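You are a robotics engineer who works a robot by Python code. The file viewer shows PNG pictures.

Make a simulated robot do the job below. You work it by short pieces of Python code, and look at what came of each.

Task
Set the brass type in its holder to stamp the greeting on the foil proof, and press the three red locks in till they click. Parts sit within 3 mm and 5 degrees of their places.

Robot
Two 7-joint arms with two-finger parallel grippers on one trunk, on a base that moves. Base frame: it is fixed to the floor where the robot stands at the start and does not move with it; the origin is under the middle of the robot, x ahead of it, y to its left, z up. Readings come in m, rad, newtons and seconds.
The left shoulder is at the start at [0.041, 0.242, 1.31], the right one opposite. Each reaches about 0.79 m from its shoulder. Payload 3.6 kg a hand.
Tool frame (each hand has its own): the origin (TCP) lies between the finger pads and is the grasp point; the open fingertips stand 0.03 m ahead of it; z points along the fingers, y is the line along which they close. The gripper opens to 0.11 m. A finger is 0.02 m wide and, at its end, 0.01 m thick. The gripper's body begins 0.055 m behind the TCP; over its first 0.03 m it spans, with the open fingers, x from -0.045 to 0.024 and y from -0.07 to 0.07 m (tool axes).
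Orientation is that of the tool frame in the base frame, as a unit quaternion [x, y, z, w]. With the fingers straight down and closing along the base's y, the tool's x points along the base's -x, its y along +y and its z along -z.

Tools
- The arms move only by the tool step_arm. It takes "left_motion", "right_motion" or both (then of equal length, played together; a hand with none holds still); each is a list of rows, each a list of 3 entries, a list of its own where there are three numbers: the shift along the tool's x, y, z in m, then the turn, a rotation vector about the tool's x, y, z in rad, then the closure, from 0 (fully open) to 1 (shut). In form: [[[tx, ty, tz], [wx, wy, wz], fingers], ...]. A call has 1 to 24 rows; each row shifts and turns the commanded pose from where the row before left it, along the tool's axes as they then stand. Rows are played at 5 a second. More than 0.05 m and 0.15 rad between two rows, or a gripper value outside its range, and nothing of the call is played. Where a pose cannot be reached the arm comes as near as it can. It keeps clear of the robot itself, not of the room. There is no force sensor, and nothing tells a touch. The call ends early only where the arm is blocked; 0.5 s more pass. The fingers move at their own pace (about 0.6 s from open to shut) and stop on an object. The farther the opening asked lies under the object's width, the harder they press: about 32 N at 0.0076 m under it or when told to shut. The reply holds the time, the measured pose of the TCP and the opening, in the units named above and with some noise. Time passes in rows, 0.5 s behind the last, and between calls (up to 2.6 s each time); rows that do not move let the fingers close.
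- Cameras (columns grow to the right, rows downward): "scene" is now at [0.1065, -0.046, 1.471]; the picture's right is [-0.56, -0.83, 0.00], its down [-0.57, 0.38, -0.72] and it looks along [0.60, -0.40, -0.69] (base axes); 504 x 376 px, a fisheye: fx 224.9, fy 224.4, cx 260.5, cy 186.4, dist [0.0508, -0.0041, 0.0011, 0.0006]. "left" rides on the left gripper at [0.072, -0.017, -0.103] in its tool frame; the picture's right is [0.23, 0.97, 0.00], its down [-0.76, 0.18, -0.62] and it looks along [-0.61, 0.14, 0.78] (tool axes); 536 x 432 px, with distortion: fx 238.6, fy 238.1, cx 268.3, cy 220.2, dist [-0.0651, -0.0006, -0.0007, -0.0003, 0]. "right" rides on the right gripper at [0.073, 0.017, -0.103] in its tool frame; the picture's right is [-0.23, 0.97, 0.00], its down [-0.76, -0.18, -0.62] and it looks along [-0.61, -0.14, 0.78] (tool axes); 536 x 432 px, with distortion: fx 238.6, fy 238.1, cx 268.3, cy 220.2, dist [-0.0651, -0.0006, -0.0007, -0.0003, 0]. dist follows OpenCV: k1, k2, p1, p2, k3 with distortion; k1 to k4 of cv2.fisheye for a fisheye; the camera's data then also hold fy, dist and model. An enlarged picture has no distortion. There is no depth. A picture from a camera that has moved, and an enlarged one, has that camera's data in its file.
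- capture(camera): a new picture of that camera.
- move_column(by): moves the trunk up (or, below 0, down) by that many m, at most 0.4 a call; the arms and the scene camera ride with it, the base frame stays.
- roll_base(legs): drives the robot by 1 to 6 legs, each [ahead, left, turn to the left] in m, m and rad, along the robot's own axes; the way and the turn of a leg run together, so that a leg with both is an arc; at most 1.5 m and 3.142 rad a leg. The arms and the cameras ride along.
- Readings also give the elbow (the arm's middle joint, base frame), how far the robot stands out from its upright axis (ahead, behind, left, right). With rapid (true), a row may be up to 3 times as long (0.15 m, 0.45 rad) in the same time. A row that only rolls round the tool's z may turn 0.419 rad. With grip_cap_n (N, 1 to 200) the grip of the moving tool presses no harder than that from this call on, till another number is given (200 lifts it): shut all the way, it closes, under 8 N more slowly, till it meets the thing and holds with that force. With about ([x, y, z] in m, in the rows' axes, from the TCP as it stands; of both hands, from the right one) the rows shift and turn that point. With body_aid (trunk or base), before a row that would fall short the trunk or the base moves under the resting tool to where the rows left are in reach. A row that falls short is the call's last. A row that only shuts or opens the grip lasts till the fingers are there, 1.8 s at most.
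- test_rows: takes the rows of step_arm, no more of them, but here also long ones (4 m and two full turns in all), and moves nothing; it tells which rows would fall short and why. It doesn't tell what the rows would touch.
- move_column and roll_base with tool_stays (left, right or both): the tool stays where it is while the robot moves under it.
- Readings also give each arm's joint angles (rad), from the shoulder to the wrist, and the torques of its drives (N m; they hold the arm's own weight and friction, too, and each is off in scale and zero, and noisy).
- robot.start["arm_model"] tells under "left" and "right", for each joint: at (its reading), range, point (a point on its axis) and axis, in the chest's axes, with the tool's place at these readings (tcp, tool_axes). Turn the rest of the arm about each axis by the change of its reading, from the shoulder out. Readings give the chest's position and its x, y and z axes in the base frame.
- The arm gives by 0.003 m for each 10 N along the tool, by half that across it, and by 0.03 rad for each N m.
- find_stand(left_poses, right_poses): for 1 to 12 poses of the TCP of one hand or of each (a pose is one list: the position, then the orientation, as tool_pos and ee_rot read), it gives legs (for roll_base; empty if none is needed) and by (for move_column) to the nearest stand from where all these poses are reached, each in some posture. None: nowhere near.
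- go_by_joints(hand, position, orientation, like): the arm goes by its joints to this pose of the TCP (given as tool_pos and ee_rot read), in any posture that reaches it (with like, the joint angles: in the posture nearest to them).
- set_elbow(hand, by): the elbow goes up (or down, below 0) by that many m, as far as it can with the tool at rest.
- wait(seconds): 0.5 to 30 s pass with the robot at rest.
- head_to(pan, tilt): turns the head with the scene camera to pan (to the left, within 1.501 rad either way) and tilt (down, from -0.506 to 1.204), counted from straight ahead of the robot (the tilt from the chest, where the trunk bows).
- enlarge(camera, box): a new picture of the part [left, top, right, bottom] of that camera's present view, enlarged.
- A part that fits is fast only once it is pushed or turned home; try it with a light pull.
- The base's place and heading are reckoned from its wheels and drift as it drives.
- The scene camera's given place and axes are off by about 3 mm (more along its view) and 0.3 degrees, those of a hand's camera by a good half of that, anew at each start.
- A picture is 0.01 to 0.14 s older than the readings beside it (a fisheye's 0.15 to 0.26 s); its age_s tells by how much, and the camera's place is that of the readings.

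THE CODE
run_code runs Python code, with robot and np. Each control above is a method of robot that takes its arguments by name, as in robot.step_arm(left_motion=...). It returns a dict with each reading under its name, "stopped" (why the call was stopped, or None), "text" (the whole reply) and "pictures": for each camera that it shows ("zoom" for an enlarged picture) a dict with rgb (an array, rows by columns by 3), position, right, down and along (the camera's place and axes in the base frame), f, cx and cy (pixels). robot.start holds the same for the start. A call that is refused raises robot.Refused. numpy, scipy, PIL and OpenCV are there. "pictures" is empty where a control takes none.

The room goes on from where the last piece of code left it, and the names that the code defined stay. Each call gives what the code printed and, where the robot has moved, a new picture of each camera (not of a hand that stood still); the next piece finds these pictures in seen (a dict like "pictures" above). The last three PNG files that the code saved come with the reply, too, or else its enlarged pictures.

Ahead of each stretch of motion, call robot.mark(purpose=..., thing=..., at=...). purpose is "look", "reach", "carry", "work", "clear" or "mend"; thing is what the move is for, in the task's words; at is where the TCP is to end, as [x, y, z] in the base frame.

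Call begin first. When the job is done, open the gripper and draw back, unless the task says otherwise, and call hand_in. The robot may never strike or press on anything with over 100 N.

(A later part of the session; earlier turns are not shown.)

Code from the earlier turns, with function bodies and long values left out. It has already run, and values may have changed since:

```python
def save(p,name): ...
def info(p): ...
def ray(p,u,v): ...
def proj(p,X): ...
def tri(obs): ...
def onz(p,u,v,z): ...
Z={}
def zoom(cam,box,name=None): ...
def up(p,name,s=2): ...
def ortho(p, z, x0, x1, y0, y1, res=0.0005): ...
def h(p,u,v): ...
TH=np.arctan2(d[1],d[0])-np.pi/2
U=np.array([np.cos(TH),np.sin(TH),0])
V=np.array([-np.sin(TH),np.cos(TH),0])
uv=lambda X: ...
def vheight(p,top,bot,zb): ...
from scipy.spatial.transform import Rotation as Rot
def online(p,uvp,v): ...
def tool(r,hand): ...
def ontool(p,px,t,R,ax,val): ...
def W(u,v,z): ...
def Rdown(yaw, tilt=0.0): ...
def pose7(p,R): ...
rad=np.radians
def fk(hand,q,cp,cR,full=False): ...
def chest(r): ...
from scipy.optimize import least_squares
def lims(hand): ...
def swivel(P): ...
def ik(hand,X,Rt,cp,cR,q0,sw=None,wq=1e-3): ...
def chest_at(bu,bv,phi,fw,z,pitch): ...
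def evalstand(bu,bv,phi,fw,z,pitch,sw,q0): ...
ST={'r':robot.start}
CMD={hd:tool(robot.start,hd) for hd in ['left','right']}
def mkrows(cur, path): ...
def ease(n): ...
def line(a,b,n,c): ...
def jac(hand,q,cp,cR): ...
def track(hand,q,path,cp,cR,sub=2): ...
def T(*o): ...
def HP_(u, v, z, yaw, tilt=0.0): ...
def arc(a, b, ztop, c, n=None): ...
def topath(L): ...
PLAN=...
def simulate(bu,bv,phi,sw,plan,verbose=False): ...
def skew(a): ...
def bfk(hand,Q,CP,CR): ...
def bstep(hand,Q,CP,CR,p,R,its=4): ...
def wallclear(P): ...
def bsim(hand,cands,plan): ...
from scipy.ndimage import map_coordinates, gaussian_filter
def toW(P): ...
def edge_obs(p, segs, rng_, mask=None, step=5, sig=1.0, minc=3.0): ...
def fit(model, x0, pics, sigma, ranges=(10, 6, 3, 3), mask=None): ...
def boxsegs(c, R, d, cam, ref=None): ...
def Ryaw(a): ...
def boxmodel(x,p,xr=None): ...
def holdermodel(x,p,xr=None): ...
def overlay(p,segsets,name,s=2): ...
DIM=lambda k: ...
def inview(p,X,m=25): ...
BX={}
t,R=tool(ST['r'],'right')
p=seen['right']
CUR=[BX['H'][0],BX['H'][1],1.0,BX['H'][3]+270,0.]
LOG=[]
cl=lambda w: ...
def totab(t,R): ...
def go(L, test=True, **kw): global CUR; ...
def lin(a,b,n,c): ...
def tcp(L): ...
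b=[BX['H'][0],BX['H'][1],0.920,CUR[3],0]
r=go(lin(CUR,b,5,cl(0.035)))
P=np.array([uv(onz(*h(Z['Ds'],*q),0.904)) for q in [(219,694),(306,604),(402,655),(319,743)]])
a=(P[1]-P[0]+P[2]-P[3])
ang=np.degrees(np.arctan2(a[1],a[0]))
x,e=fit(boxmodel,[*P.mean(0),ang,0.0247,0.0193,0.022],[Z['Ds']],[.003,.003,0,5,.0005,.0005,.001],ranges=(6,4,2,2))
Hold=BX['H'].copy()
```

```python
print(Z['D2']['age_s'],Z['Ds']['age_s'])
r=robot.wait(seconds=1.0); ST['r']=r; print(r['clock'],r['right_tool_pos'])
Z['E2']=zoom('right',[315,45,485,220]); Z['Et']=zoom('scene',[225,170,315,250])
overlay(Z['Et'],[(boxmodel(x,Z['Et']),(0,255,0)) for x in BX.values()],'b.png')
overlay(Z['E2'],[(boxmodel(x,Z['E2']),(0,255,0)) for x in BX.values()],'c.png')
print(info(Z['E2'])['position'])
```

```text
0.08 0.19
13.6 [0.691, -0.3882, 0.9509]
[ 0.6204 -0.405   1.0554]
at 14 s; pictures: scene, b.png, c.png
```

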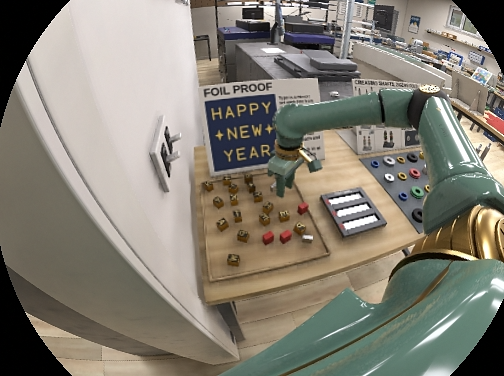

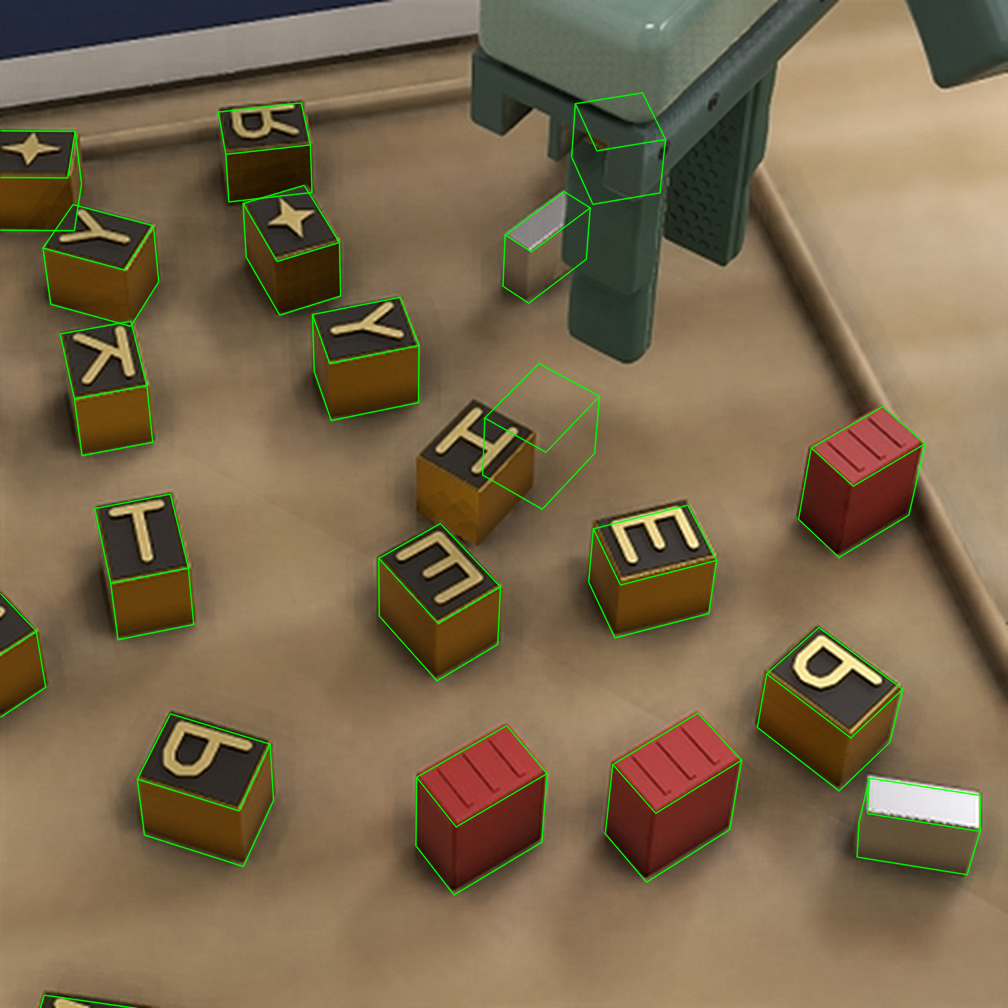

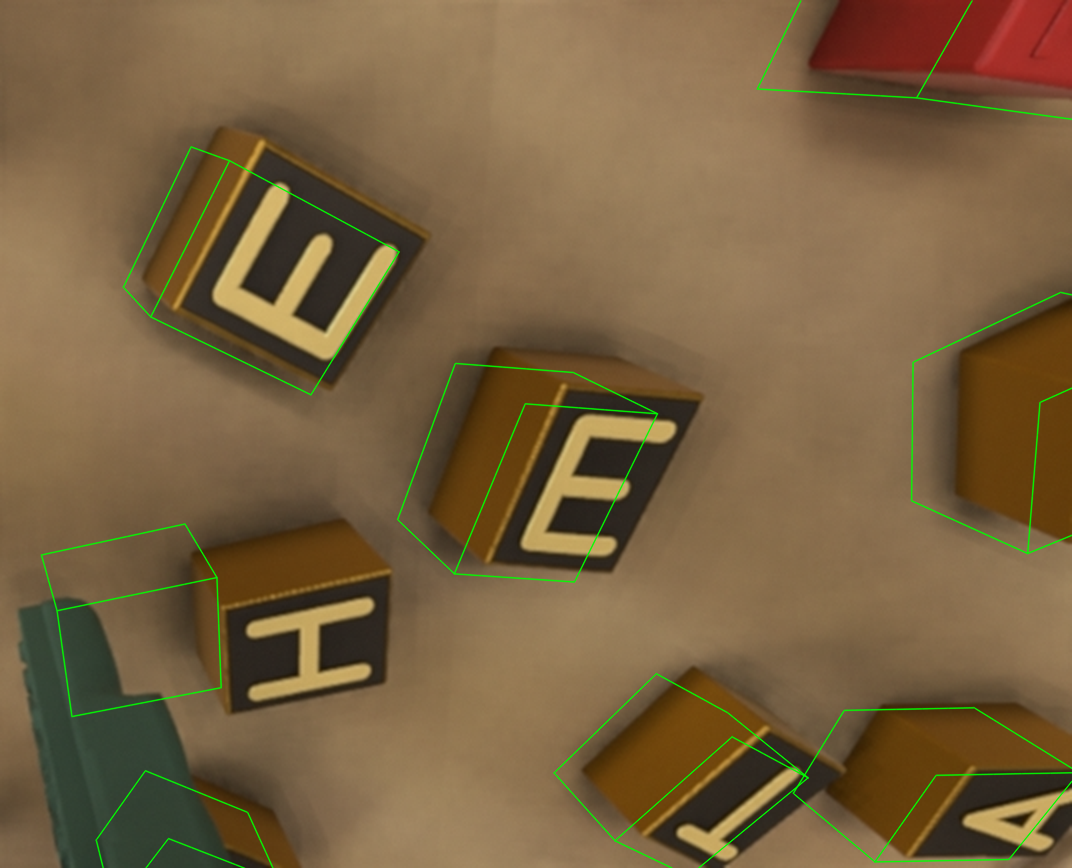

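```python
al=np.array([-0.6082,-0.1414,0.7811]); al/=np.linalg.norm(al); ri=np.array([al[1],-al[0],0]); ri/=np.linalg.norm(ri)
HE0=(np.array([0.0727,0.017,-0.103]),np.c_[ri,np.cross(al,ri),al]); print(HE0[1].T)
HE=np.zeros(6)
def campose(p,t,R,he=None):
    he=HE if he is None else he
    Rc=R@Rot.from_rotvec(he[3:]).as_matrix()@HE0[1]
    p['position']=t+R@(HE0[0]+he[:3]); p['right'],p['down'],p['along']=Rc.T; return p
TP={'A':(np.array([0.5264,-0.437,1.2044]),Rot.from_quat([-0.062,0.998,-0.003,-0.01]).as_matrix()),
    'C':(np.array([0.6919,-0.388,1.0306]),Rot.from_quat([-0.225,0.974,0.001,0.0]).as_matrix()),
    'D':(np.array([0.6909,-0.3882,0.951]),Rot.from_quat([-0.2258,0.974,0.0,-0.001]).as_matrix())}
HV={'A':['A_t1','A_t2','A_h'],'C':['C1','C2','C3','C4'],'D':['D1','D2','D3','E2']}
for g,ns in HV.items():
    for n in ns:
        Z[n].setdefault('given',{k:Z[n][k] for k in('position','right','down','along')}); campose(Z[n],*TP[g])
    G=Z[ns[0]]['given']; print(g,(G['position']-Z[ns[0]]['position'])*1000,np.degrees(Rot.from_matrix(np.c_[G['right'],G['down'],G['along']]@np.c_[Z[ns[0]]['right'],Z[ns[0]]['down'],Z[ns[0]]['along']].T).as_rotvec()))
# top-face corners by hand, to start with
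obs={'E2':[('A_t1',[(357,573),(473,587),(452,672),(340,664)]),('C1',[(564,231),(718,316),(642,456),(499,383)]),('D2',[(320,133),(517,242),(402,420),(221,326)])],
     'E1':[('A_t1',[(597,623),(687,607),(688,708),(603,727)]),('C1',[(846,451),(970,460),(909,632),(795,623)]),('D2',[(668,414),(828,427),(722,630),(581,618)])]}
for k,o in obs.items():
    for j in range(4):
        X,e=tri([h(Z[n],*c[j]) for n,c in o]); print(k,uv(X),e)
    print('scene',BX[k])
for n,q,w in [('D1',(338,467),-0.0175),('D1',(391,622),-0.0175),('D1',(695,392),0.0175),('C2',(937,240),0.055),('C2',(938,410),0.055)]:
    print(n,ontool(Z[n],h(Z[n],*q)[1:],*TP[n[0]],2,0.03),w)
```

```text
[[-0.2264  0.974   0.    ]
 [-0.7608 -0.1769 -0.6244]
 [-0.6082 -0.1414  0.7811]]
A [ 0.6138 -0.4207  0.125 ] [-0.0659  0.0512 -0.1878]
C [-0.0561  0.0099 -1.8002] [-0.0139  0.0818 -0.0686]
D [ 1.8634 -0.2239  1.5509] [-0.0444  0.1975 -0.0841]
E2 [ 0.6831 -0.2143  0.9025] [0.3, 0.7, 0.7]
E2 [ 0.6819 -0.1897  0.9056] [0.1, 0.6, 0.6]
E2 [ 0.7012 -0.1889  0.9057] [0.1, 0.6, 0.6]
E2 [ 0.7025 -0.2136  0.9057] [0.3, 0.7, 0.8]
scene [  0.6961  -0.2026   0.904  -86.4989   0.0251   0.0183   0.021 ]
E1 [ 0.6872 -0.1602  0.9034] [0.2, 0.7, 0.5]
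E1 [ 0.6802 -0.1433  0.9056] [0.6, 0.5, 0.6]
E1 [ 0.7032 -0.1341  0.9051] [0.0, 0.6, 0.6]
E1 [ 0.7102 -0.1514  0.9046] [0.2, 0.7, 0.7]
scene [ 0.7005 -0.1493  0.904  21.8512  0.0243  0.0187  0.0228]
D1 [ 0.0091 -0.0174  0.03  ] -0.0175
D1 [-0.0103 -0.0175  0.03  ] -0.0175
D1 [0.009  0.0194 0.03  ] 0.0175
C2 [0.0092 0.0564 0.03  ] 0.055
C2 [-0.0102  0.0566  0.03  ] 0.055
at 14 s; pictures: none, as the robot has not moved
```

```python
def chan(p,kind):
    key='_c'+kind
    if key not in p:
        I=p['rgb'].astype(float)
        if kind=='T': A=np.clip(I[...,0],0,115)                      # dark type face -> anything else
        elif kind=='L': A=-np.clip((I[...,0]-I[...,1])/(I[...,0]+10)*200,55,125)  # red -> not red
        elif kind=='G': A=np.clip((I[...,0]-I[...,2])/(I[...,0]+10)*300,20,80)    # steel -> not steel
        p[key]=gaussian_filter(A,1.0)
    return p[key]
def poly_obs(p,C3,kind,rg,mask=None,minc=3.,use=None):
    # C3: corners of a convex outline; finds the step outward on each side
    G=chan(p,kind); Hh,Ww=G.shape; Q=proj(p,C3); ctr=Q.mean(0); offs=np.arange(-rg-1,rg+1.01,0.5); out=[]; n_=len(C3)
    for i in range(n_):
        if use is not None and i not in use: continue
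        a,b=C3[i],C3[(i+1)%n_]; A,B=Q[i],Q[(i+1)%n_]; Ln=np.linalg.norm(B-A)
        if Ln<6 or Ln>3000: continue
        tg=(B-A)/Ln; n=np.array([-tg[1],tg[0]]); n=n if n@(A-ctr)>0 else -n
        ts=np.linspace(0.12,0.88,10); X=a+ts[:,None]*(b-a); C=proj(p,X)
        ok=(C[:,0]>rg+3)&(C[:,1]>rg+3)&(C[:,0]<Ww-rg-4)&(C[:,1]<Hh-rg-4)
        for t,c in zip(ts[ok],C[ok]):
            S=c+offs[:,None]*n; pr=sum(map_coordinates(G,[S[:,1]+dd*tg[1],S[:,0]+dd*tg[0]],order=1) for dd in(-1.5,0,1.5))/3
            rgb=p['rgb'][np.round(S[:,1]).astype(int),np.round(S[:,0]).astype(int)].astype(int)
            g=pr[2:]-pr[:-2]; j=int(np.argmax(g*np.exp(-0.5*(offs[1:-1]/rg)**2)))
            while 0<j<len(g)-1 and max(g[j-1],g[j+1])>g[j]: j+=1 if g[j+1]>g[j-1] else -1
            if j==0 or j==len(g)-1 or g[j]<minc: continue
            near=rgb[max(0,j-5):j+8]
            if (near[:,1]>near[:,0]+8).any(): continue     # a green finger is in the way
            dl=0.5*(g[j-1]-g[j+1])/(g[j-1]-2*g[j]+g[j+1]-1e-9)
            out.append((i,t,c+(offs[j+1]+0.5*dl)*n,n))
    return out
SG=np.array([(-1,-1,0),(1,-1,0),(1,1,0),(-1,1,0)])/2
FACE=[0.0238,0.0184]
def face(x,d=None): 
    d=FACE if d is None else d; return W(*x[:3])+(SG*np.array([d[0],d[1],0]))@Ryaw(x[3]).T
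def coarse(p,x,d,kind='T',span=0.008):
    G=chan(p,kind); ts=np.linspace(0.1,0.9,6)[:,None]
    ring=lambda C:np.concatenate([C[i]+ts*(C[(i+1)%4]-C[i]) for i in range(4)])
    I=ring(face(x,np.array(d)-0.0016)); O=ring(face(x,np.array(d)+0.0016)); best=None
    D=np.array([(a,b) for a in np.arange(-span,span+1e-6,0.0005) for b in np.arange(-span,span+1e-6,0.0005)]); DW=D[:,:1]*U+D[:,1:]*V
    val=lambda P:(lambda q:map_coordinates(G,[q[:,1],q[:,0]],order=1,mode='nearest'))(proj(p,(P[None]+DW[:,None]).reshape(-1,3))).reshape(len(D),-1)
    s=(val(O)-val(I)).mean(1); i=np.argmax(s); y=np.array(x,float); y[:2]+=D[i]; return y,s[i]
def resid(p,C3,o):
    I=np.array([a[0] for a in o]);T_=np.array([a[1] for a in o])[:,None]; X=C3[I]+T_*(C3[(I+1)%len(C3)]-C3[I])
    return ((proj(p,X)-np.array([a[2] for a in o]))*np.array([a[3] for a in o])).sum(1)
def fitface(p,x,d=None,kind='T',span=0.006,sig=(0.005,0.005,0,6),use=None):
    d=FACE if d is None else d; x=np.array(x[:4],float); sc=None
    if span: x,sc=coarse(p,x,d,kind,span)
    sig=np.array(sig); x0=x.copy(); mm=np.linalg.norm(W(*x[:3])-p['position'])/p['f']*1000
    for rg in (1.2/mm,0.7/mm,0.6/mm):
        o=poly_obs(p,face(x,d),kind,max(rg,2.),use=use)
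        if len(o)<8: return x,None,None
        s=least_squares(lambda y:np.r_[resid(p,face(x0+y*sig,d),o),y*0.3],np.zeros(4),loss='cauchy',f_scale=1.0); x=x0+s.x*sig
    e=resid(p,face(x,d),o); return x,o,(len(o),round(float(np.median(np.abs(e))*mm),2),None if sc is None else int(sc))
def polysegs(C): return [(C[i],C[(i+1)%len(C)]) for i in range(len(C))]
BX['H']=np.r_[0.7385,-0.171,BX['H'][2:]]
OBS=[]
for g,ns in HV.items():
    for n in ns:
        p=Z[n]; sets=[]
        for k,b in BX.items():
            if k[0] in 'LG': continue
            kk=k
            if k=='H' and g!='D': b=Hold; kk='H0'
            x0=b[:4]+np.array([-0.005,0.0015,0.001,0])
            if not inview(p,W(*x0[:3]),30): continue
            x,o,e=fitface(p,x0)
            if e and e[0]>=30 and e[1]<0.25: OBS.append((g,n,kk,x,o)); sets.append((polysegs(face(x)),(0,255,0))); print(n,kk,x,e)
        if n in('C2','E2','A_t2'): overlay(p,sets,n+'.png')
```

```text
A_t1 P1 [ 0.6558 -0.082   0.905  56.7023] (37, 0.12, 46)
A_t1 E1 [ 0.6953 -0.1474  0.905  21.353 ] (39, 0.1, 48)
A_t1 E2 [  0.6926  -0.2014   0.905  -87.0933] (40, 0.09, 44)
A_t1 P2 [ 0.6428 -0.229   0.905  31.0563] (40, 0.17, 46)
A_t2 R [ 0.868  -0.1394  0.905  84.8159] (40, 0.18, 32)
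A_t2 Y1 [ 0.8325 -0.0851  0.905  56.2961] (40, 0.2, 32)
A_t2 S2 [ 0.8256 -0.1382  0.905   8.9696] (40, 0.13, 37)
A_t2 Y2 [ 0.7797 -0.1486  0.905  90.7578] (40, 0.16, 46)
A_t2 K [ 0.7857 -0.0791  0.905  -0.2649] (35, 0.12, 39)
A_t2 E1 [ 0.6954 -0.1474  0.905  22.1036] (40, 0.14, 50)
A_t2 F [ 0.8474 -0.2417  0.905  -0.3986] (40, 0.16, 38)
A_t2 H0 [  0.7566  -0.2225   0.905  -49.4968] (40, 0.15, 44)
C1 E1 [ 0.6958 -0.1473  0.905  21.5881] (40, 0.17, 56)
C1 H0 [  0.7571  -0.2225   0.905  -49.8058] (40, 0.16, 53)
C1 E2 [  0.6929  -0.2014   0.905  -87.1986] (40, 0.09, 42)
C2 R [ 0.8686 -0.1392  0.905  84.9202] (40, 0.2, 35)
C2 Y1 [ 0.833  -0.0849  0.905  56.3116] (40, 0.12, 38)
C2 S2 [ 0.8261 -0.1381  0.905   8.9555] (40, 0.12, 39)
C2 Y2 [ 0.7802 -0.1485  0.905  90.7184] (40, 0.14, 53)
C2 F [ 0.848  -0.2418  0.905   0.3754] (40, 0.12, 39)
C2 H0 [  0.7571  -0.2225   0.905  -50.0396] (40, 0.09, 51)
C3 A2 [  0.7042  -0.035    0.905  -63.5281] (40, 0.17, 34)
C3 P1 [ 0.6561 -0.082   0.905  56.5477] (40, 0.1, 45)
C3 E1 [ 0.6957 -0.1472  0.905  21.4271] (40, 0.12, 42)
C3 W [ 0.594  -0.0468  0.905  67.6386] (40, 0.09, 48)
D2 E1 [ 0.6947 -0.1471  0.905  21.3758] (40, 0.15, 60)
D2 H [  0.7323  -0.1674   0.905  -50.4715] (40, 0.12, 59)
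D2 E2 [  0.6917  -0.2011   0.905  -87.3488] (40, 0.05, 49)
E2 T [ 0.7229 -0.0789  0.905   0.1454] (34, 0.08, 50)
E2 E1 [ 0.6949 -0.1471  0.905  21.433 ] (40, 0.18, 61)
E2 H [  0.7322  -0.1667   0.905  -50.435 ] (40, 0.17, 58)
E2 E2 [  0.6919  -0.2011   0.905  -87.296 ] (40, 0.07, 47)
at 14 s; pictures: A_t2.png, C2.png, E2.png
```

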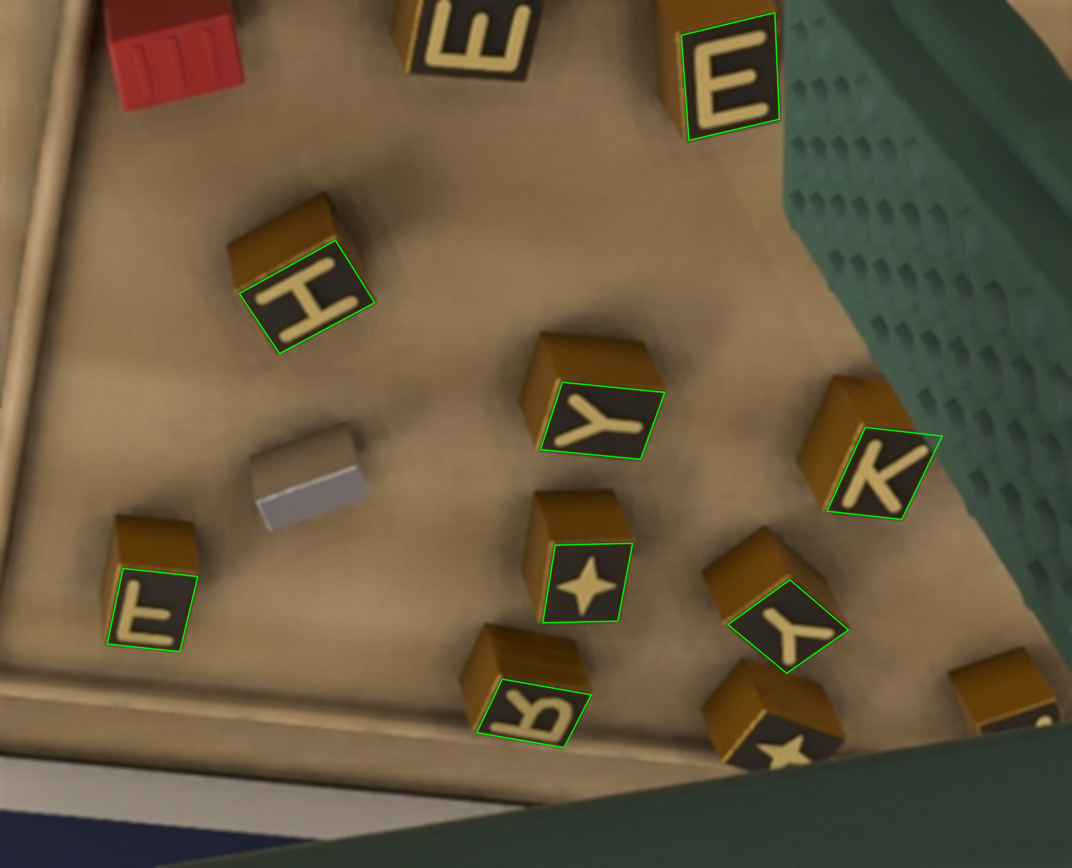

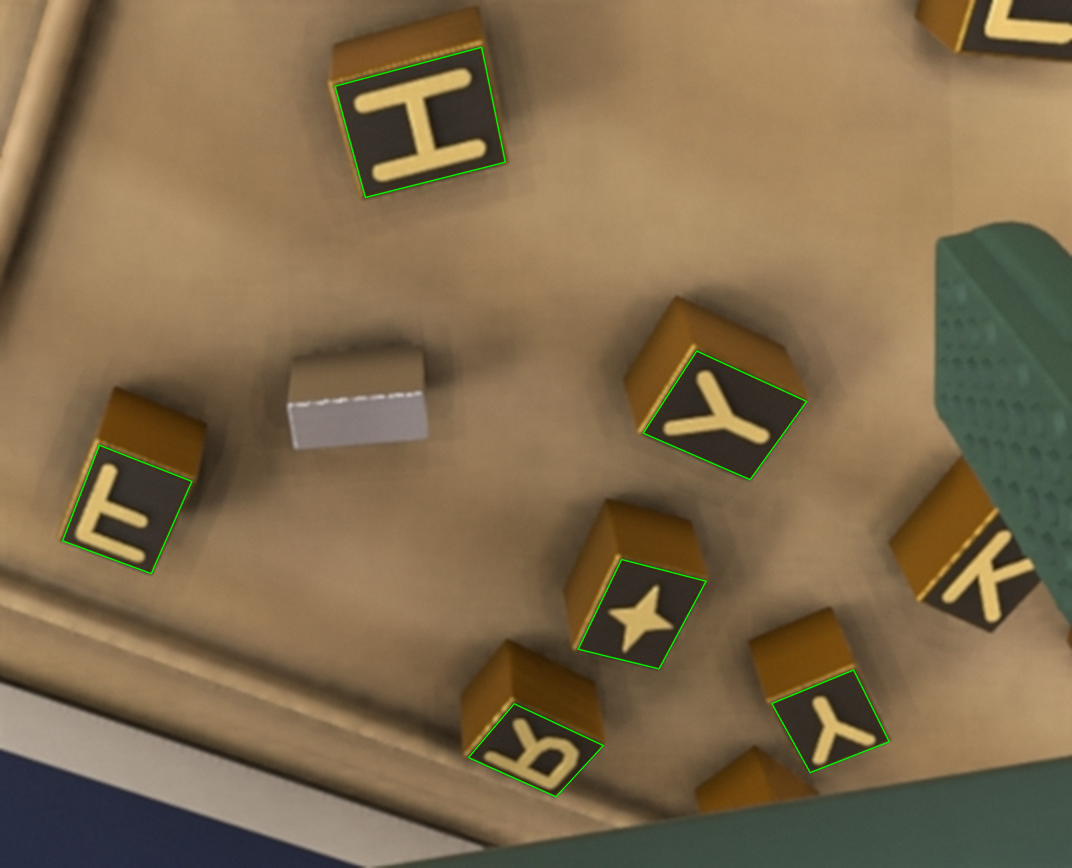

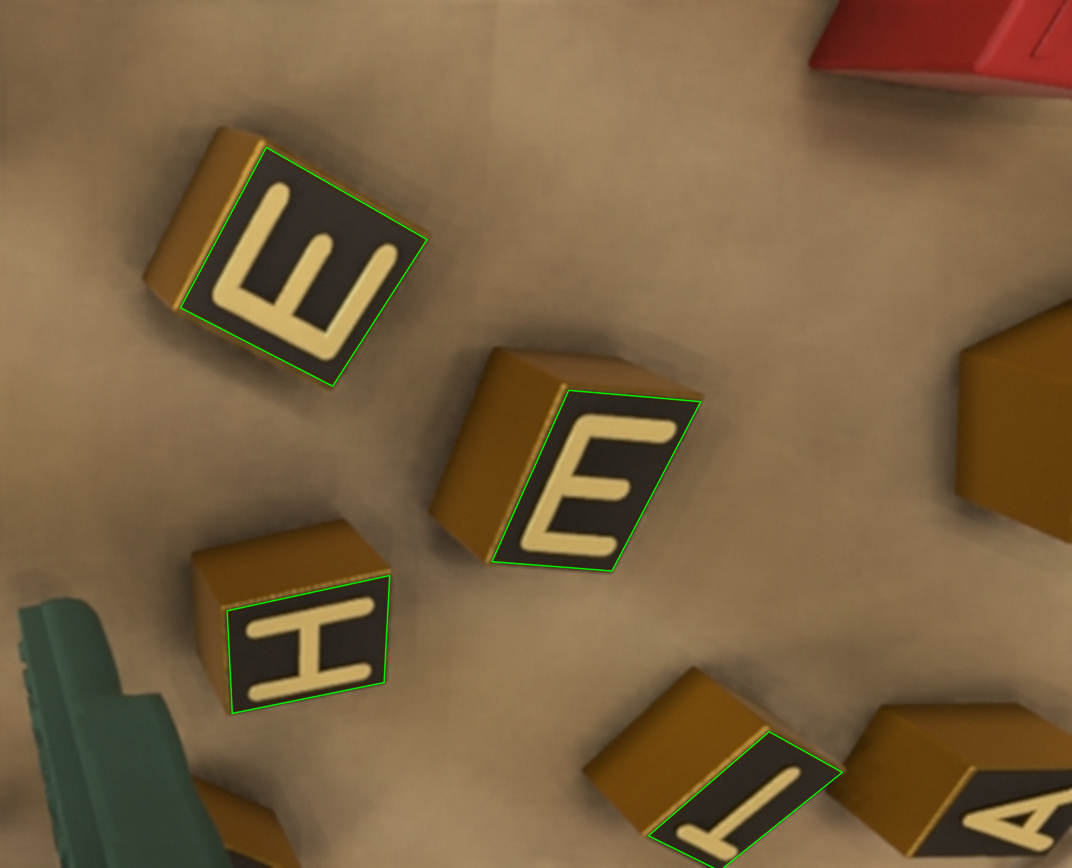

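```python
FING=[('D1',(338,467),(0.0095,-0.0175,0.03)),('D1',(391,622),(-0.0095,-0.0175,0.03)),('D1',(695,392),(0.0095,0.0175,0.03)),('C2',(937,240),(0.0095,0.055,0.03)),('C2',(938,410),(-0.0095,0.055,0.03))]
def BA():
    keys=sorted({o[2] for o in OBS}); gs=sorted({o[0] for o in OBS})
    X0={k:np.mean([o[3] for o in OBS if o[2]==k],0) for k in keys}
    def un(y):
        he=y[:6]*np.array([.002]*3+[.0035]*3); z=0.905+y[6]*0.005; d=np.array(FACE)+y[7:9]*0.001; i=9; tp={}; X={}
        for g in gs:
            t,R=TP[g]; tp[g]=(t+y[i:i+3]*0.0002,R@Rot.from_rotvec(y[i+3:i+6]*0.001).as_matrix()); i+=6
        for k in keys: X[k]=np.array([X0[k][0]+y[i]*.01,X0[k][1]+y[i+1]*.01,z,X0[k][3]+y[i+2]*5]); i+=3
        return he,z,d,tp,X
    def f(y):
        he,z,d,tp,X=un(y); res=[y]
        for g,n,k,x,o in OBS:
            p=campose({a:Z[n][a] for a in('f','cx','cy')},*tp[g],he); res.append(resid(p,face(X[k],d),o)/1.2)
        for n,q,P in FING:
            p=campose({a:Z[n][a] for a in('f','cx','cy')},np.zeros(3),np.eye(3),he); res.append((proj(p,P)[0]-h(p,*q)[1:])/1.5)
        return np.concatenate(res)
    s=least_squares(f,np.zeros(9+6*len(gs)+3*len(keys)),loss='soft_l1',max_nfev=12); 
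    C=np.linalg.inv(s.jac.T@s.jac); print('sd',np.sqrt(np.diag(C))[:9],'finger res',s.fun[-10:]*1.5)
    return un(s.x)
he,zf,df,tp,XX=BA(); print('he',he[:3]*1000,np.degrees(he[3:]),'z',zf,'face',df)
for k in XX: print(k,XX[k],(XX[k][:2]-BX[k][:2])*1000 if k in BX else '')
for g in tp: print(g,(tp[g][0]-TP[g][0])*1000,np.degrees(Rot.from_matrix(TP[g][1].T@tp[g][1]).as_rotvec()))
```

```text
sd [0.1838 0.1325 0.2942 0.438  0.3977 0.6032 0.1439 0.0582 0.0499] finger res [ 0.4957  0.1041  0.7451 -0.2085 -5.3148  0.4756  0.5768 -0.2741 -0.614  -0.0898]
he [-0.9841 -1.1474  2.2474] [-0.1499  0.0964  0.001 ] z 0.9027673196244754 face [0.024  0.0186]
A2 [  0.7043  -0.0349   0.9028 -63.6671] [-5.0047  2.106 ]
E1 [ 0.6959 -0.1473  0.9028 21.4688] [-4.5228  1.9493]
E2 [  0.693   -0.2014   0.9028 -87.2829] [-3.1252  1.2665]
F [ 0.8476 -0.2418  0.9028 -0.0011] [-1.2103  0.9391]
H [  0.7335  -0.1674   0.9028 -50.4958] [-5.0332  3.5856]
H0 [  0.7571  -0.2226   0.9028 -49.952 ] 
K [ 0.7862 -0.0792  0.9028 -0.3361] [-4.3241  2.2116]
P1 [ 0.6563 -0.0818  0.9028 56.6561] [-4.6654  2.0694]
P2 [ 0.6434 -0.229   0.9028 30.9841] [-3.8536  1.4252]
R [ 0.8683 -0.1395  0.9028 84.779 ] [-2.6202  1.7641]
S2 [ 0.826  -0.1383  0.9028  8.8545] [-3.8088  2.1004]
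T [ 0.724  -0.0792  0.9028 -0.0827] [-4.4643  1.7875]
W [ 0.594  -0.0463  0.9028 67.5969] [-4.9502  2.1627]
Y1 [ 0.8329 -0.0852  0.9028 56.2544] [-4.2143  2.2545]
Y2 [ 0.7802 -0.1487  0.9028 90.621 ] [-4.13   2.248]
A [0.0885 0.0129 0.1   ] [ 0.0025 -0.0232  0.0145]
C [-0.5976  0.1546 -0.1625] [-0.0327  0.0224  0.0186]
D [ 0.1257 -0.1812  0.0407] [ 0.0132  0.0073 -0.034 ]
at 14 s; pictures: none, as the robot has not moved
```

```python
HE=he.copy(); FACE=[0.024,0.0186]; ZF=0.9028
for g,ns in HV.items():
    for n in ns: campose(Z[n],*tp[g])
PP={}
for k,b in BX.items():
    PP[k]=XX[k].copy() if k in XX else np.r_[b[0]-0.0043,b[1]+(0.0022 if b[1]>-0.17 else 0.0014),b[2]-0.0012,b[3]]
for k,ns in [('E1',['C1','D2','E2']),('E2',['C1','D2','A_t1']),('H',['D2','E2']),('Y2',['C2','A_t2']),('P1',['C3','A_t1']),('W',['C3'])]:
    x,e=fit(boxmodel,[*PP[k],0.025,0.0196,0.022],[Z[n] for n in ns],[0,0,0,0,.001,.001,.002],ranges=(4,3,2)); print(k,x[4:],e)
for k,ns in [('L3',['C1','D3','A_t1']),('L2',['A_t1']),('L1',['A_t1','C3']),('G1',['C2','A_t2','D1']),('G2',['A_t1'])]:
    x,e=fit(boxmodel,[*PP[k],*DIM(k)],[Z[n] for n in ns],[.002,.002,.002 if len(ns)>1 else 0.0005,3,.001,.001,.001],ranges=(8,5,3,2)); print(k,x,e); PP[k]=x[:4]
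HX,e=fit(holdermodel,[0.661,-0.406,0.900,0,0.1178,0.0269,0.046,0.152,0.147],[Z['A_h'],Z['C4']],[.003,.003,.003,2,.0001,.0005,.0005,.001,.0001],ranges=(5,3,2)); print(HX,e)
overlay(Z['C4'],[(holdermodel(HX,Z['C4']),(0,255,0))],'a.png')
overlay(Z['C1'],[(boxmodel(np.r_[x,DIM(k)],Z['C1']),(0,255,0)) for k,x in PP.items()],'b.png')
```

```text
E1 [0.0242 0.0189 0.0226] (311, 0.3)
E2 [0.0242 0.0184 0.0244] (235, 0.26)
H [0.0247 0.0189 0.0229] (192, 0.51)
Y2 [0.0244 0.0189 0.0234] (133, 0.29)
P1 [0.0242 0.0191 0.0227] (116, 0.25)
W [0.0245 0.0189 0.0223] (84, 0.37)
L3 [  0.7048  -0.261    0.9072 -68.7048   0.0255   0.0153   0.0275] (210, 0.33)
L2 [  0.6265  -0.1845   0.9088 -69.9579   0.0249   0.0153   0.0279] (68, 0.13)
L1 [  0.6339  -0.1411   0.9084 -70.366    0.025    0.0156   0.0269] (130, 0.27)
G1 [  0.8116  -0.2088   0.8997 -58.7418   0.0256   0.0101   0.0212] (176, 0.25)
G2 [ 0.6078 -0.2369  0.8998 65.3163  0.0255  0.0101  0.0194] (47, 0.08)
[ 0.6619 -0.4065  0.897   0.0054  0.1179  0.0267  0.0461  0.1531  0.1476] (387, 0.22)
at 14 s; pictures: a.png, b.png
```

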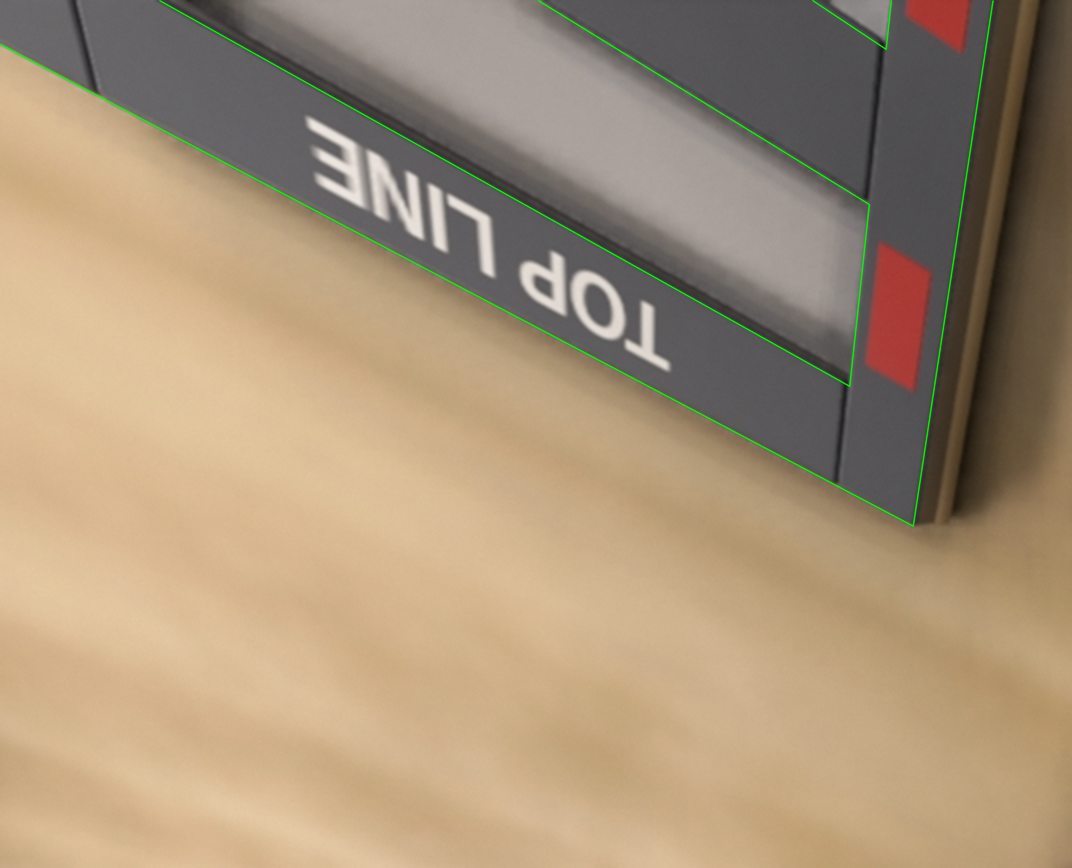

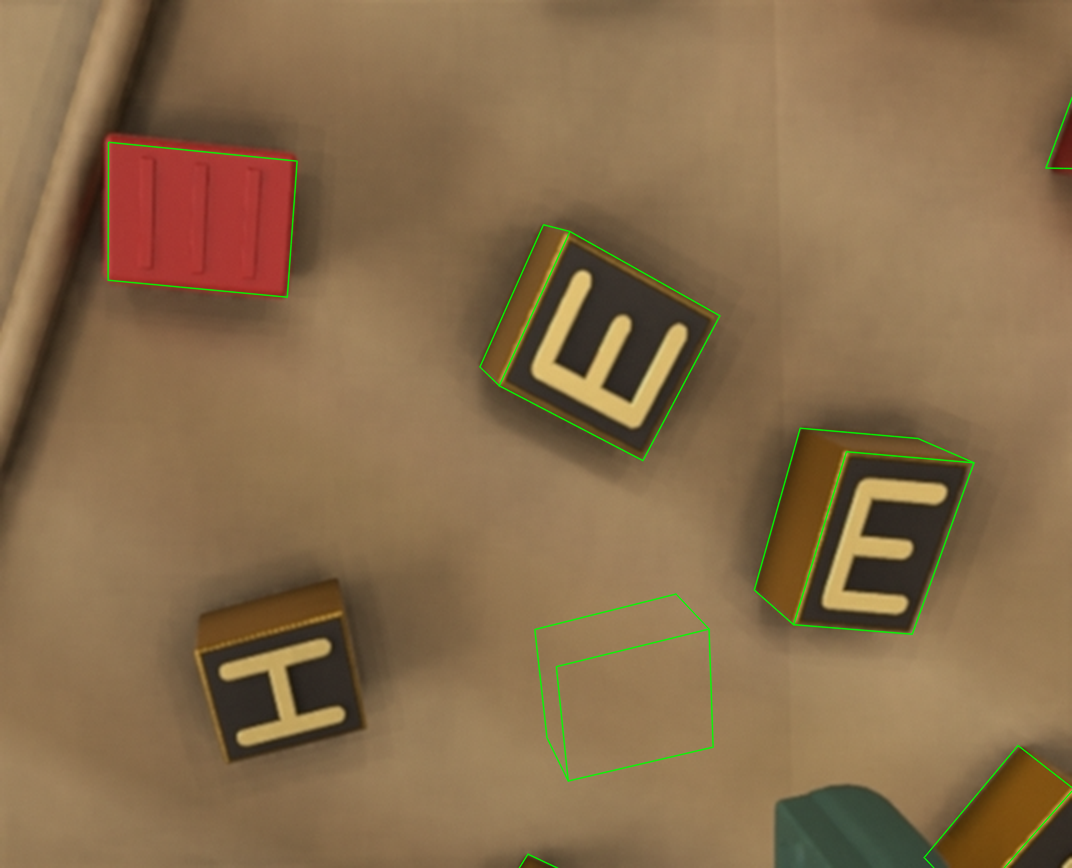

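```python
def rectpts(c,ang,a,b,n=12):
    C=c+ (SG[:,:2]*np.array([a,b]))@np.array([[np.cos(ang),np.sin(ang)],[-np.sin(ang),np.cos(ang)]]); ts=np.linspace(0,1,n)[:,None]
    return np.concatenate([C[i]+ts*(C[(i+1)%4]-C[i]) for i in range(4)])
def sdist(P,c,ang,a,b):
    Q=np.abs((P-c)@np.array([[np.cos(ang),-np.sin(ang)],[np.sin(ang),np.cos(ang)]]))-np.array([a,b])/2
    return (np.linalg.norm(np.maximum(Q,0),axis=1)+np.minimum(Q.max(1),0)).min()
GONE=set()
def room(k,yaw,off,w=0.034,gone=None):
    gone=GONE if gone is None else gone
    ex=np.array([np.cos(rad(yaw)),np.sin(rad(yaw))]); ey=np.array([ex[1],-ex[0]]); c=PP[k][:2]-off*ex; out=[]
    for s in (1,-1):
        F=rectpts(c+s*ey*(w/2+0.005),rad(yaw),0.02,0.01)
        out+=[(round(sdist(F,x[:2],rad(x[3]),*DIM(j)[:2])*1000,1),j) for j,x in PP.items() if j!=k and j not in gone and j!='H0']
    return sorted(out)[:2]
def yawfor(k,y0): return y0+((PP[k][3]+90-y0+90)%180-90)
g=set()
for nm,yaw,tl,ln,s,py in PLAN:
    print(nm,round(yawfor(nm,yaw),1),room(nm,yawfor(nm,yaw),0.002 if py==270 else -0.002,gone=g)); g.add(nm)
def hz(box,name=None):
    p=zoom('right',box); campose(p,*tool(ST['r'],'right')); p['tool']=tool(ST['r'],'right'); return p
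def graspose(k,yaw,tilt,off,z):
    return [PP[k][0]-off*np.cos(rad(yaw)),PP[k][1]-off*np.sin(rad(yaw)),z,yaw,tilt]
b=graspose('H',yawfor('H',220),0,0.002,0.918)
robot.mark(purpose='reach',thing='brass type H',at=tcp(b))
r=go(lin(CUR,b,4,cl(0.034)))
p=hz([205,115,335,220]); x,o,e=fitface(p,PP['H']); print(x,e,(x-PP['H'])*[1e3,1e3,1e3,1]); overlay(p,[(polysegs(face(x)),(0,255,0))],'a.png')
```

```text
H 219.5 [(np.float64(-0.8), 'E1'), (np.float64(20.4), 'Y2')]
A1 303.3 [(np.float64(11.4), 'K'), (np.float64(35.2), 'T')]
P2 301.0 [(np.float64(-1.2), 'G2'), (np.float64(15.1), 'E2')]
P1 326.7 [(np.float64(21.3), 'L1'), (np.float64(26.6), 'A2')]
Y2 180.6 [(np.float64(20.1), 'S2'), (np.float64(25.8), 'G1')]
S2 278.9 [(np.float64(4.0), 'R'), (np.float64(23.7), 'Y1')]
N 304.7 [(np.float64(30.9), 'S1'), (np.float64(38.7), 'Y1')]
E1 291.5 [(np.float64(21.7), 'L1'), (np.float64(26.2), 'E2')]
W 337.6 [(np.float64(65.6), 'L1'), (np.float64(78.3), 'A2')]
S1 165.4 [(np.float64(12.8), 'Y1'), (np.float64(27.2), 'R')]
G2 335.3 [(np.float64(14.3), 'L2'), (np.float64(56.8), 'L1')]
Y1 326.3 [(np.float64(14.3), 'K'), (np.float64(34.0), 'K')]
E2 362.7 [(np.float64(19.3), 'L3'), (np.float64(42.5), 'L1')]
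A2 206.3 [(np.float64(6.9), 'T'), (np.float64(49.1), 'K')]
R 354.8 [(np.float64(53.7), 'G1'), (np.float64(64.2), 'K')]
G1 211.3 [(np.float64(4.9), 'F'), (np.float64(48.9), 'F')]
L3 201.3 [(np.float64(67.2), 'L2'), (np.float64(98.1), 'L1')]
L2 200.0 [(np.float64(2.2), 'L1'), (np.float64(42.9), 'L1')]
L1 199.6 [(np.float64(78.6), 'T'), (np.float64(88.1), 'T')]
t=14.8 at [  0.735   -0.1661   0.918  219.5042   0.    ] err mm [-0.4  1.8  1.4] deg [-0.03 -0.14  0.09] w 0.0338 q [1.963, 0.906, -2.152, 1.843, 2.033, -1.391, 0.929]
[  0.7337  -0.1655   0.9028 -50.6674] (40, 0.08, 71) [ 0.2644  1.938   0.     -0.1716]
at 15 s; pictures: scene, right, a.png
```

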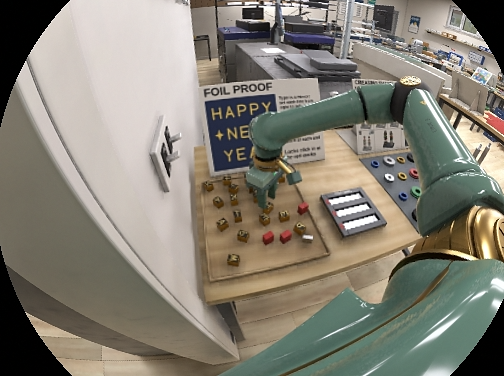

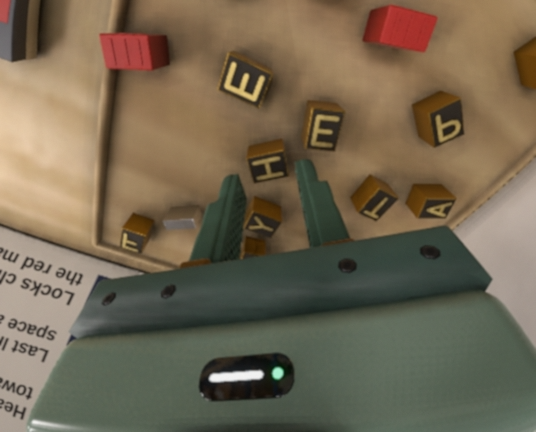

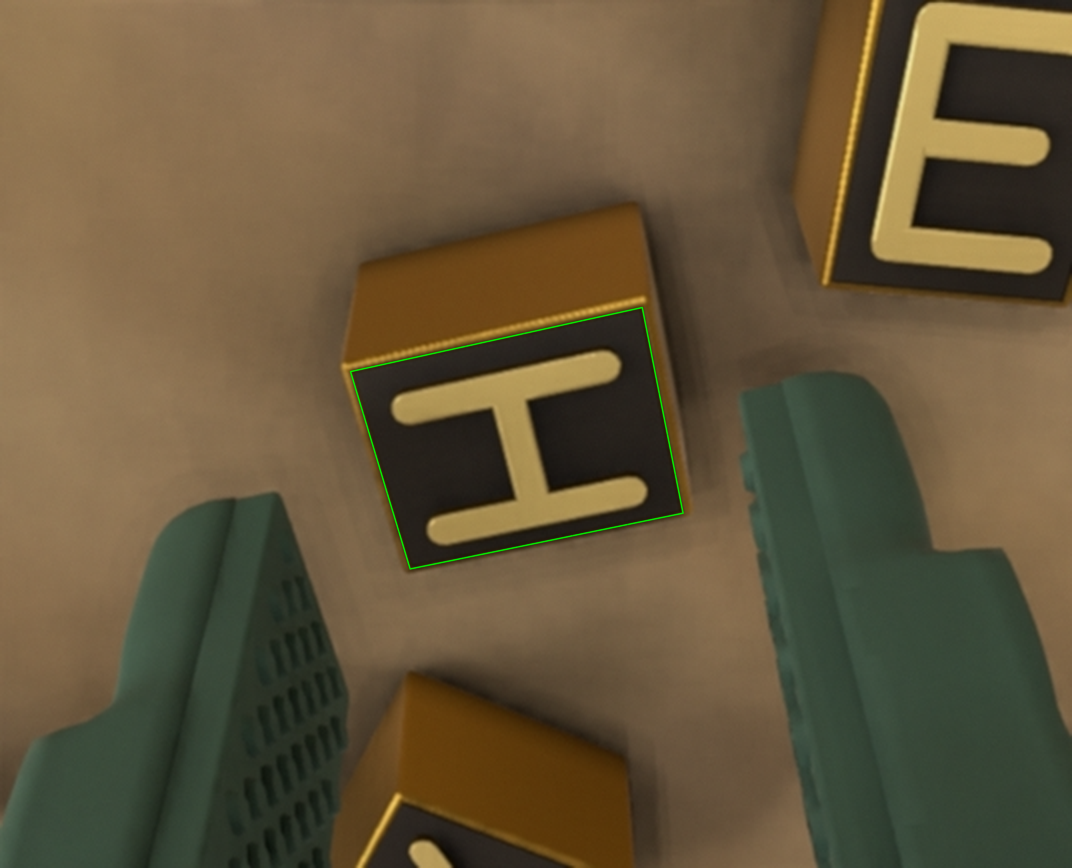

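```python
p2=hz([205,40,400,200]); print(p2['age_s'])
for k in ['H','E1','E2']:
    x,o,e=fitface(p2,PP[k]); print(k,x,e,(x-PP[k])*[1e3,1e3,1e3,1])
r=robot.wait(seconds=0.5); ST['r']=r; print(totab(*tool(r,'right'))-np.r_[CUR,0],r['right_tool_pos'],r['chest position'])
p2=hz([205,40,400,200]); print(p2['age_s'])
for k in ['H','E1','E2']:
    x,o,e=fitface(p2,PP[k]); print(k,x,e,(x-PP[k])*[1e3,1e3,1e3,1])
for off in (0.002,0.004,0.005,0.006):
    for w in (0.034,0.031): print(off,w,room('H',219.5,off,w),room('P2',301,off,w))
```

```text
0.107
H [  0.7338  -0.1655   0.9028 -50.768 ] (40, 0.14, 64) [ 0.3059  1.9372  0.     -0.2722]
E1 [ 0.696  -0.1455  0.9028 21.5272] (40, 0.1, 60) [0.0344 1.7801 0.     0.0584]
E2 [  0.693   -0.2002   0.9028 -87.3243] (40, 0.13, 44) [-0.0553  1.1938  0.     -0.0414]
[  -0.0003    0.0018    0.0016 -360.0306   -0.1115   -0.0264] [0.6797, -0.3239, 0.9496] [0.2277, -0.0906, 1.2116]
0.082
H [  0.7336  -0.166    0.9028 -50.612 ] (40, 0.09, 64) [ 0.1191  1.4147  0.     -0.1162]
E1 [ 0.696  -0.1461  0.9028 21.5292] (40, 0.05, 59) [0.0152 1.1791 0.     0.0605]
E2 [  0.693   -0.2006   0.9028 -87.3357] (40, 0.18, 45) [-0.0691  0.7728  0.     -0.0528]
0.002 0.034 [(np.float64(-0.8), 'E1'), (np.float64(20.4), 'Y2')] [(np.float64(-1.2), 'G2'), (np.float64(15.1), 'E2')]
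0.002 0.031 [(np.float64(0.7), 'E1'), (np.float64(20.4), 'Y2')] [(np.float64(-0.3), 'G2'), (np.float64(16.6), 'E2')]
0.004 0.034 [(np.float64(1.0), 'E1'), (np.float64(18.4), 'Y2')] [(np.float64(-2.8), 'G2'), (np.float64(15.2), 'E2')]
0.004 0.031 [(np.float64(1.5), 'E1'), (np.float64(18.4), 'Y2')] [(np.float64(-2.0), 'G2'), (np.float64(16.7), 'E2')]
0.005 0.034 [(np.float64(2.0), 'E1'), (np.float64(17.4), 'Y2')] [(np.float64(-3.6), 'G2'), (np.float64(15.4), 'E2')]
0.005 0.031 [(np.float64(2.4), 'E1'), (np.float64(17.4), 'Y2')] [(np.float64(-2.8), 'G2'), (np.float64(16.9), 'E2')]
0.006 0.034 [(np.float64(2.9), 'E1'), (np.float64(16.4), 'Y2')] [(np.float64(-3.8), 'G2'), (np.float64(15.6), 'E2')]
0.006 0.031 [(np.float64(3.4), 'E1'), (np.float64(16.4), 'Y2')] [(np.float64(-2.5), 'G2'), (np.float64(17.1), 'E2')]
at 15 s; pictures: scene, 090_zoom.png, 092_zoom.png
```

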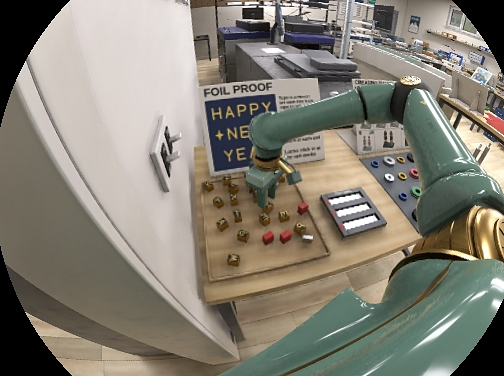

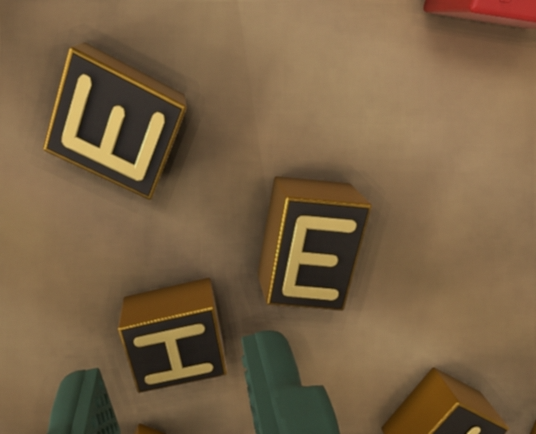

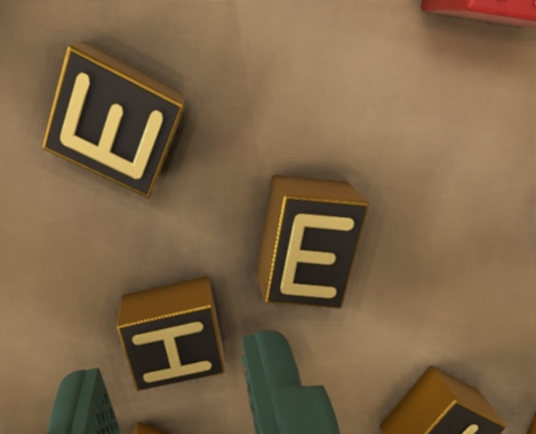

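```python
def addview(g,pics,keys=None):
    TP[g]=pics[0]['tool']; HV[g]=[]
    for i,p in enumerate(pics):
        n='%s_%d'%(g,i); Z[n]=p; HV[g].append(n)
        for k,b in PP.items():
            if k[0] in 'LG' or k in GONE or k=='H0' or not inview(p,W(*b[:3]),30): continue
            x,o,e=fitface(p,b,span=0.004)
            if e and e[0]>=34 and e[1]<0.25 and e[2]>25: OBS.append((g,n,k,x,o)); print(k,end=' ')
addview('F',[p2,hz([330,70,490,235])])
he,zf,df,tp,XX=BA(); print('he',he[:3]*1000,np.degrees(he[3:]),'z',zf,'face',df)
for k in XX: print(k,XX[k],(XX[k][:2]-PP[k][:2])*1000 if k in PP else '')
for g in tp: print(g,(tp[g][0]-TP[g][0])*1000,np.degrees(Rot.from_matrix(TP[g][1].T@tp[g][1]).as_rotvec()))
```

```text
E1 H E2 T A2 P1 sd [0.2134 0.1406 0.3511 0.4179 0.372  0.6006 0.1643 0.055  0.046 ] finger res [-1.6326 -0.04   -1.2349 -0.0115 -6.6292  0.4665  0.2583 -0.1429 -1.066   0.4168]
he [-1.2671 -0.8725  2.8974] [-0.0996  0.0647 -0.0857] z 0.902458720055544 face [0.024  0.0185]
A2 [  0.7045  -0.0344   0.9025 -63.3426] [0.1939 0.4665]
E1 [ 0.6961 -0.1468  0.9025 21.5887] [0.1172 0.5082]
E2 [  0.6932  -0.2008   0.9025 -87.2013] [0.1878 0.5231]
F [ 0.8478 -0.241   0.9025  0.0769] [0.1928 0.7736]
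H [  0.7336  -0.1666   0.9025 -50.4074] [0.0841 0.7812]
H0 [  0.7573  -0.2219   0.9025 -49.8757] 
K [ 0.7862 -0.0785  0.9025 -0.2581] [-0.0104  0.6369]
P1 [ 0.6564 -0.0814  0.9025 56.7447] [0.055  0.4081]
P2 [ 0.6436 -0.2285  0.9025 31.0653] [0.2214 0.4552]
R [ 0.8683 -0.1388  0.9025 84.8487] [0.0772 0.7794]
S2 [ 0.8261 -0.1376  0.9025  8.9335] [0.072  0.7105]
T [ 0.724  -0.0785  0.9025 -0.0668] [-0.0204  0.6208]
W [ 0.594  -0.046   0.9025 67.6923] [0.0807 0.2927]
Y1 [ 0.833  -0.0845  0.9025 56.3284] [0.0098 0.7134]
Y2 [ 0.7803 -0.148   0.9025 90.6962] [0.0906 0.6397]
A [0.0776 0.0557 0.1455] [-0.0386 -0.0268  0.0192]
C [-0.4817  0.2885 -0.035 ] [-0.0849  0.0192  0.0315]
D [0.2528 0.043  0.2734] [-0.0084 -0.0301 -0.0426]
F [-0.0105 -0.6297 -0.5806] [ 0.1518  0.0433 -0.0133]
at 15 s; pictures: 094_zoom.png
```

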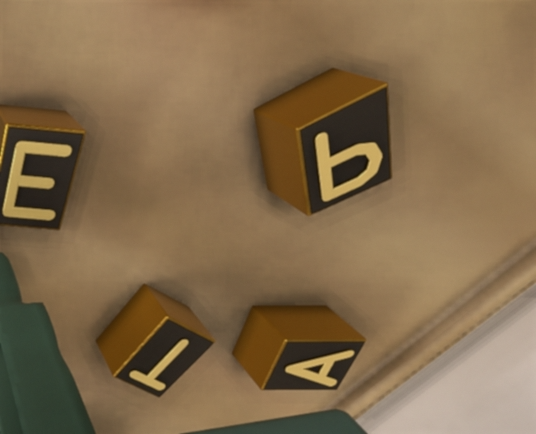

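```python
HE=he.copy(); ZF=zf
for k in PP:
    if k in XX: PP[k]=XX[k].copy()
    else: PP[k]=PP[k]+[0.0001,0.0006,-0.0003,0]
def trackerr():
    d=totab(*tool(ST['r'],'right'))[:5]-CUR; d[3]=(d[3]+180)%360-180; return d
campose(p2,*p2['tool']); x,o,e=fitface(p2,PP['H']); print(x,e)
PP['H']=x; err=trackerr()
g=np.array(graspose('H',yawfor('H',220),0,0.005,ZF-0.009)); g[:3]-=err[:3]*[1,1,0.6]; print(g)
robot.mark(purpose='reach',thing='brass type H',at=tcp(g))
mid=g.copy(); mid[2]=0.909
go([tuple(mid)+(cl(0.032),)]+lin(mid,g,2,cl(0.032))+[tuple(g)+(cl(0.032),),tuple(g)+(cl(0.020),)])
p=hz([205,125,335,230]); up(p,'a.png'); Z['G_H']=p
up(zoom('scene',[245,180,295,230]),'b.png')
```

```text
[  0.7336  -0.1656   0.9025 -50.5033] (40, 0.08, 65)
[  0.7377  -0.1642   0.8925 219.4967   0.    ]
t=17.2 at [  0.7377  -0.1642   0.8925 219.4967   0.    ] err mm [ 0.1 -0.4  0.3] deg [-0.02 -0.09 -0.14] w 0.0251 q [1.894, 0.892, -2.149, 1.806, 1.974, -1.333, 0.906]
at 17 s; pictures: scene, right, a.png, b.png
```

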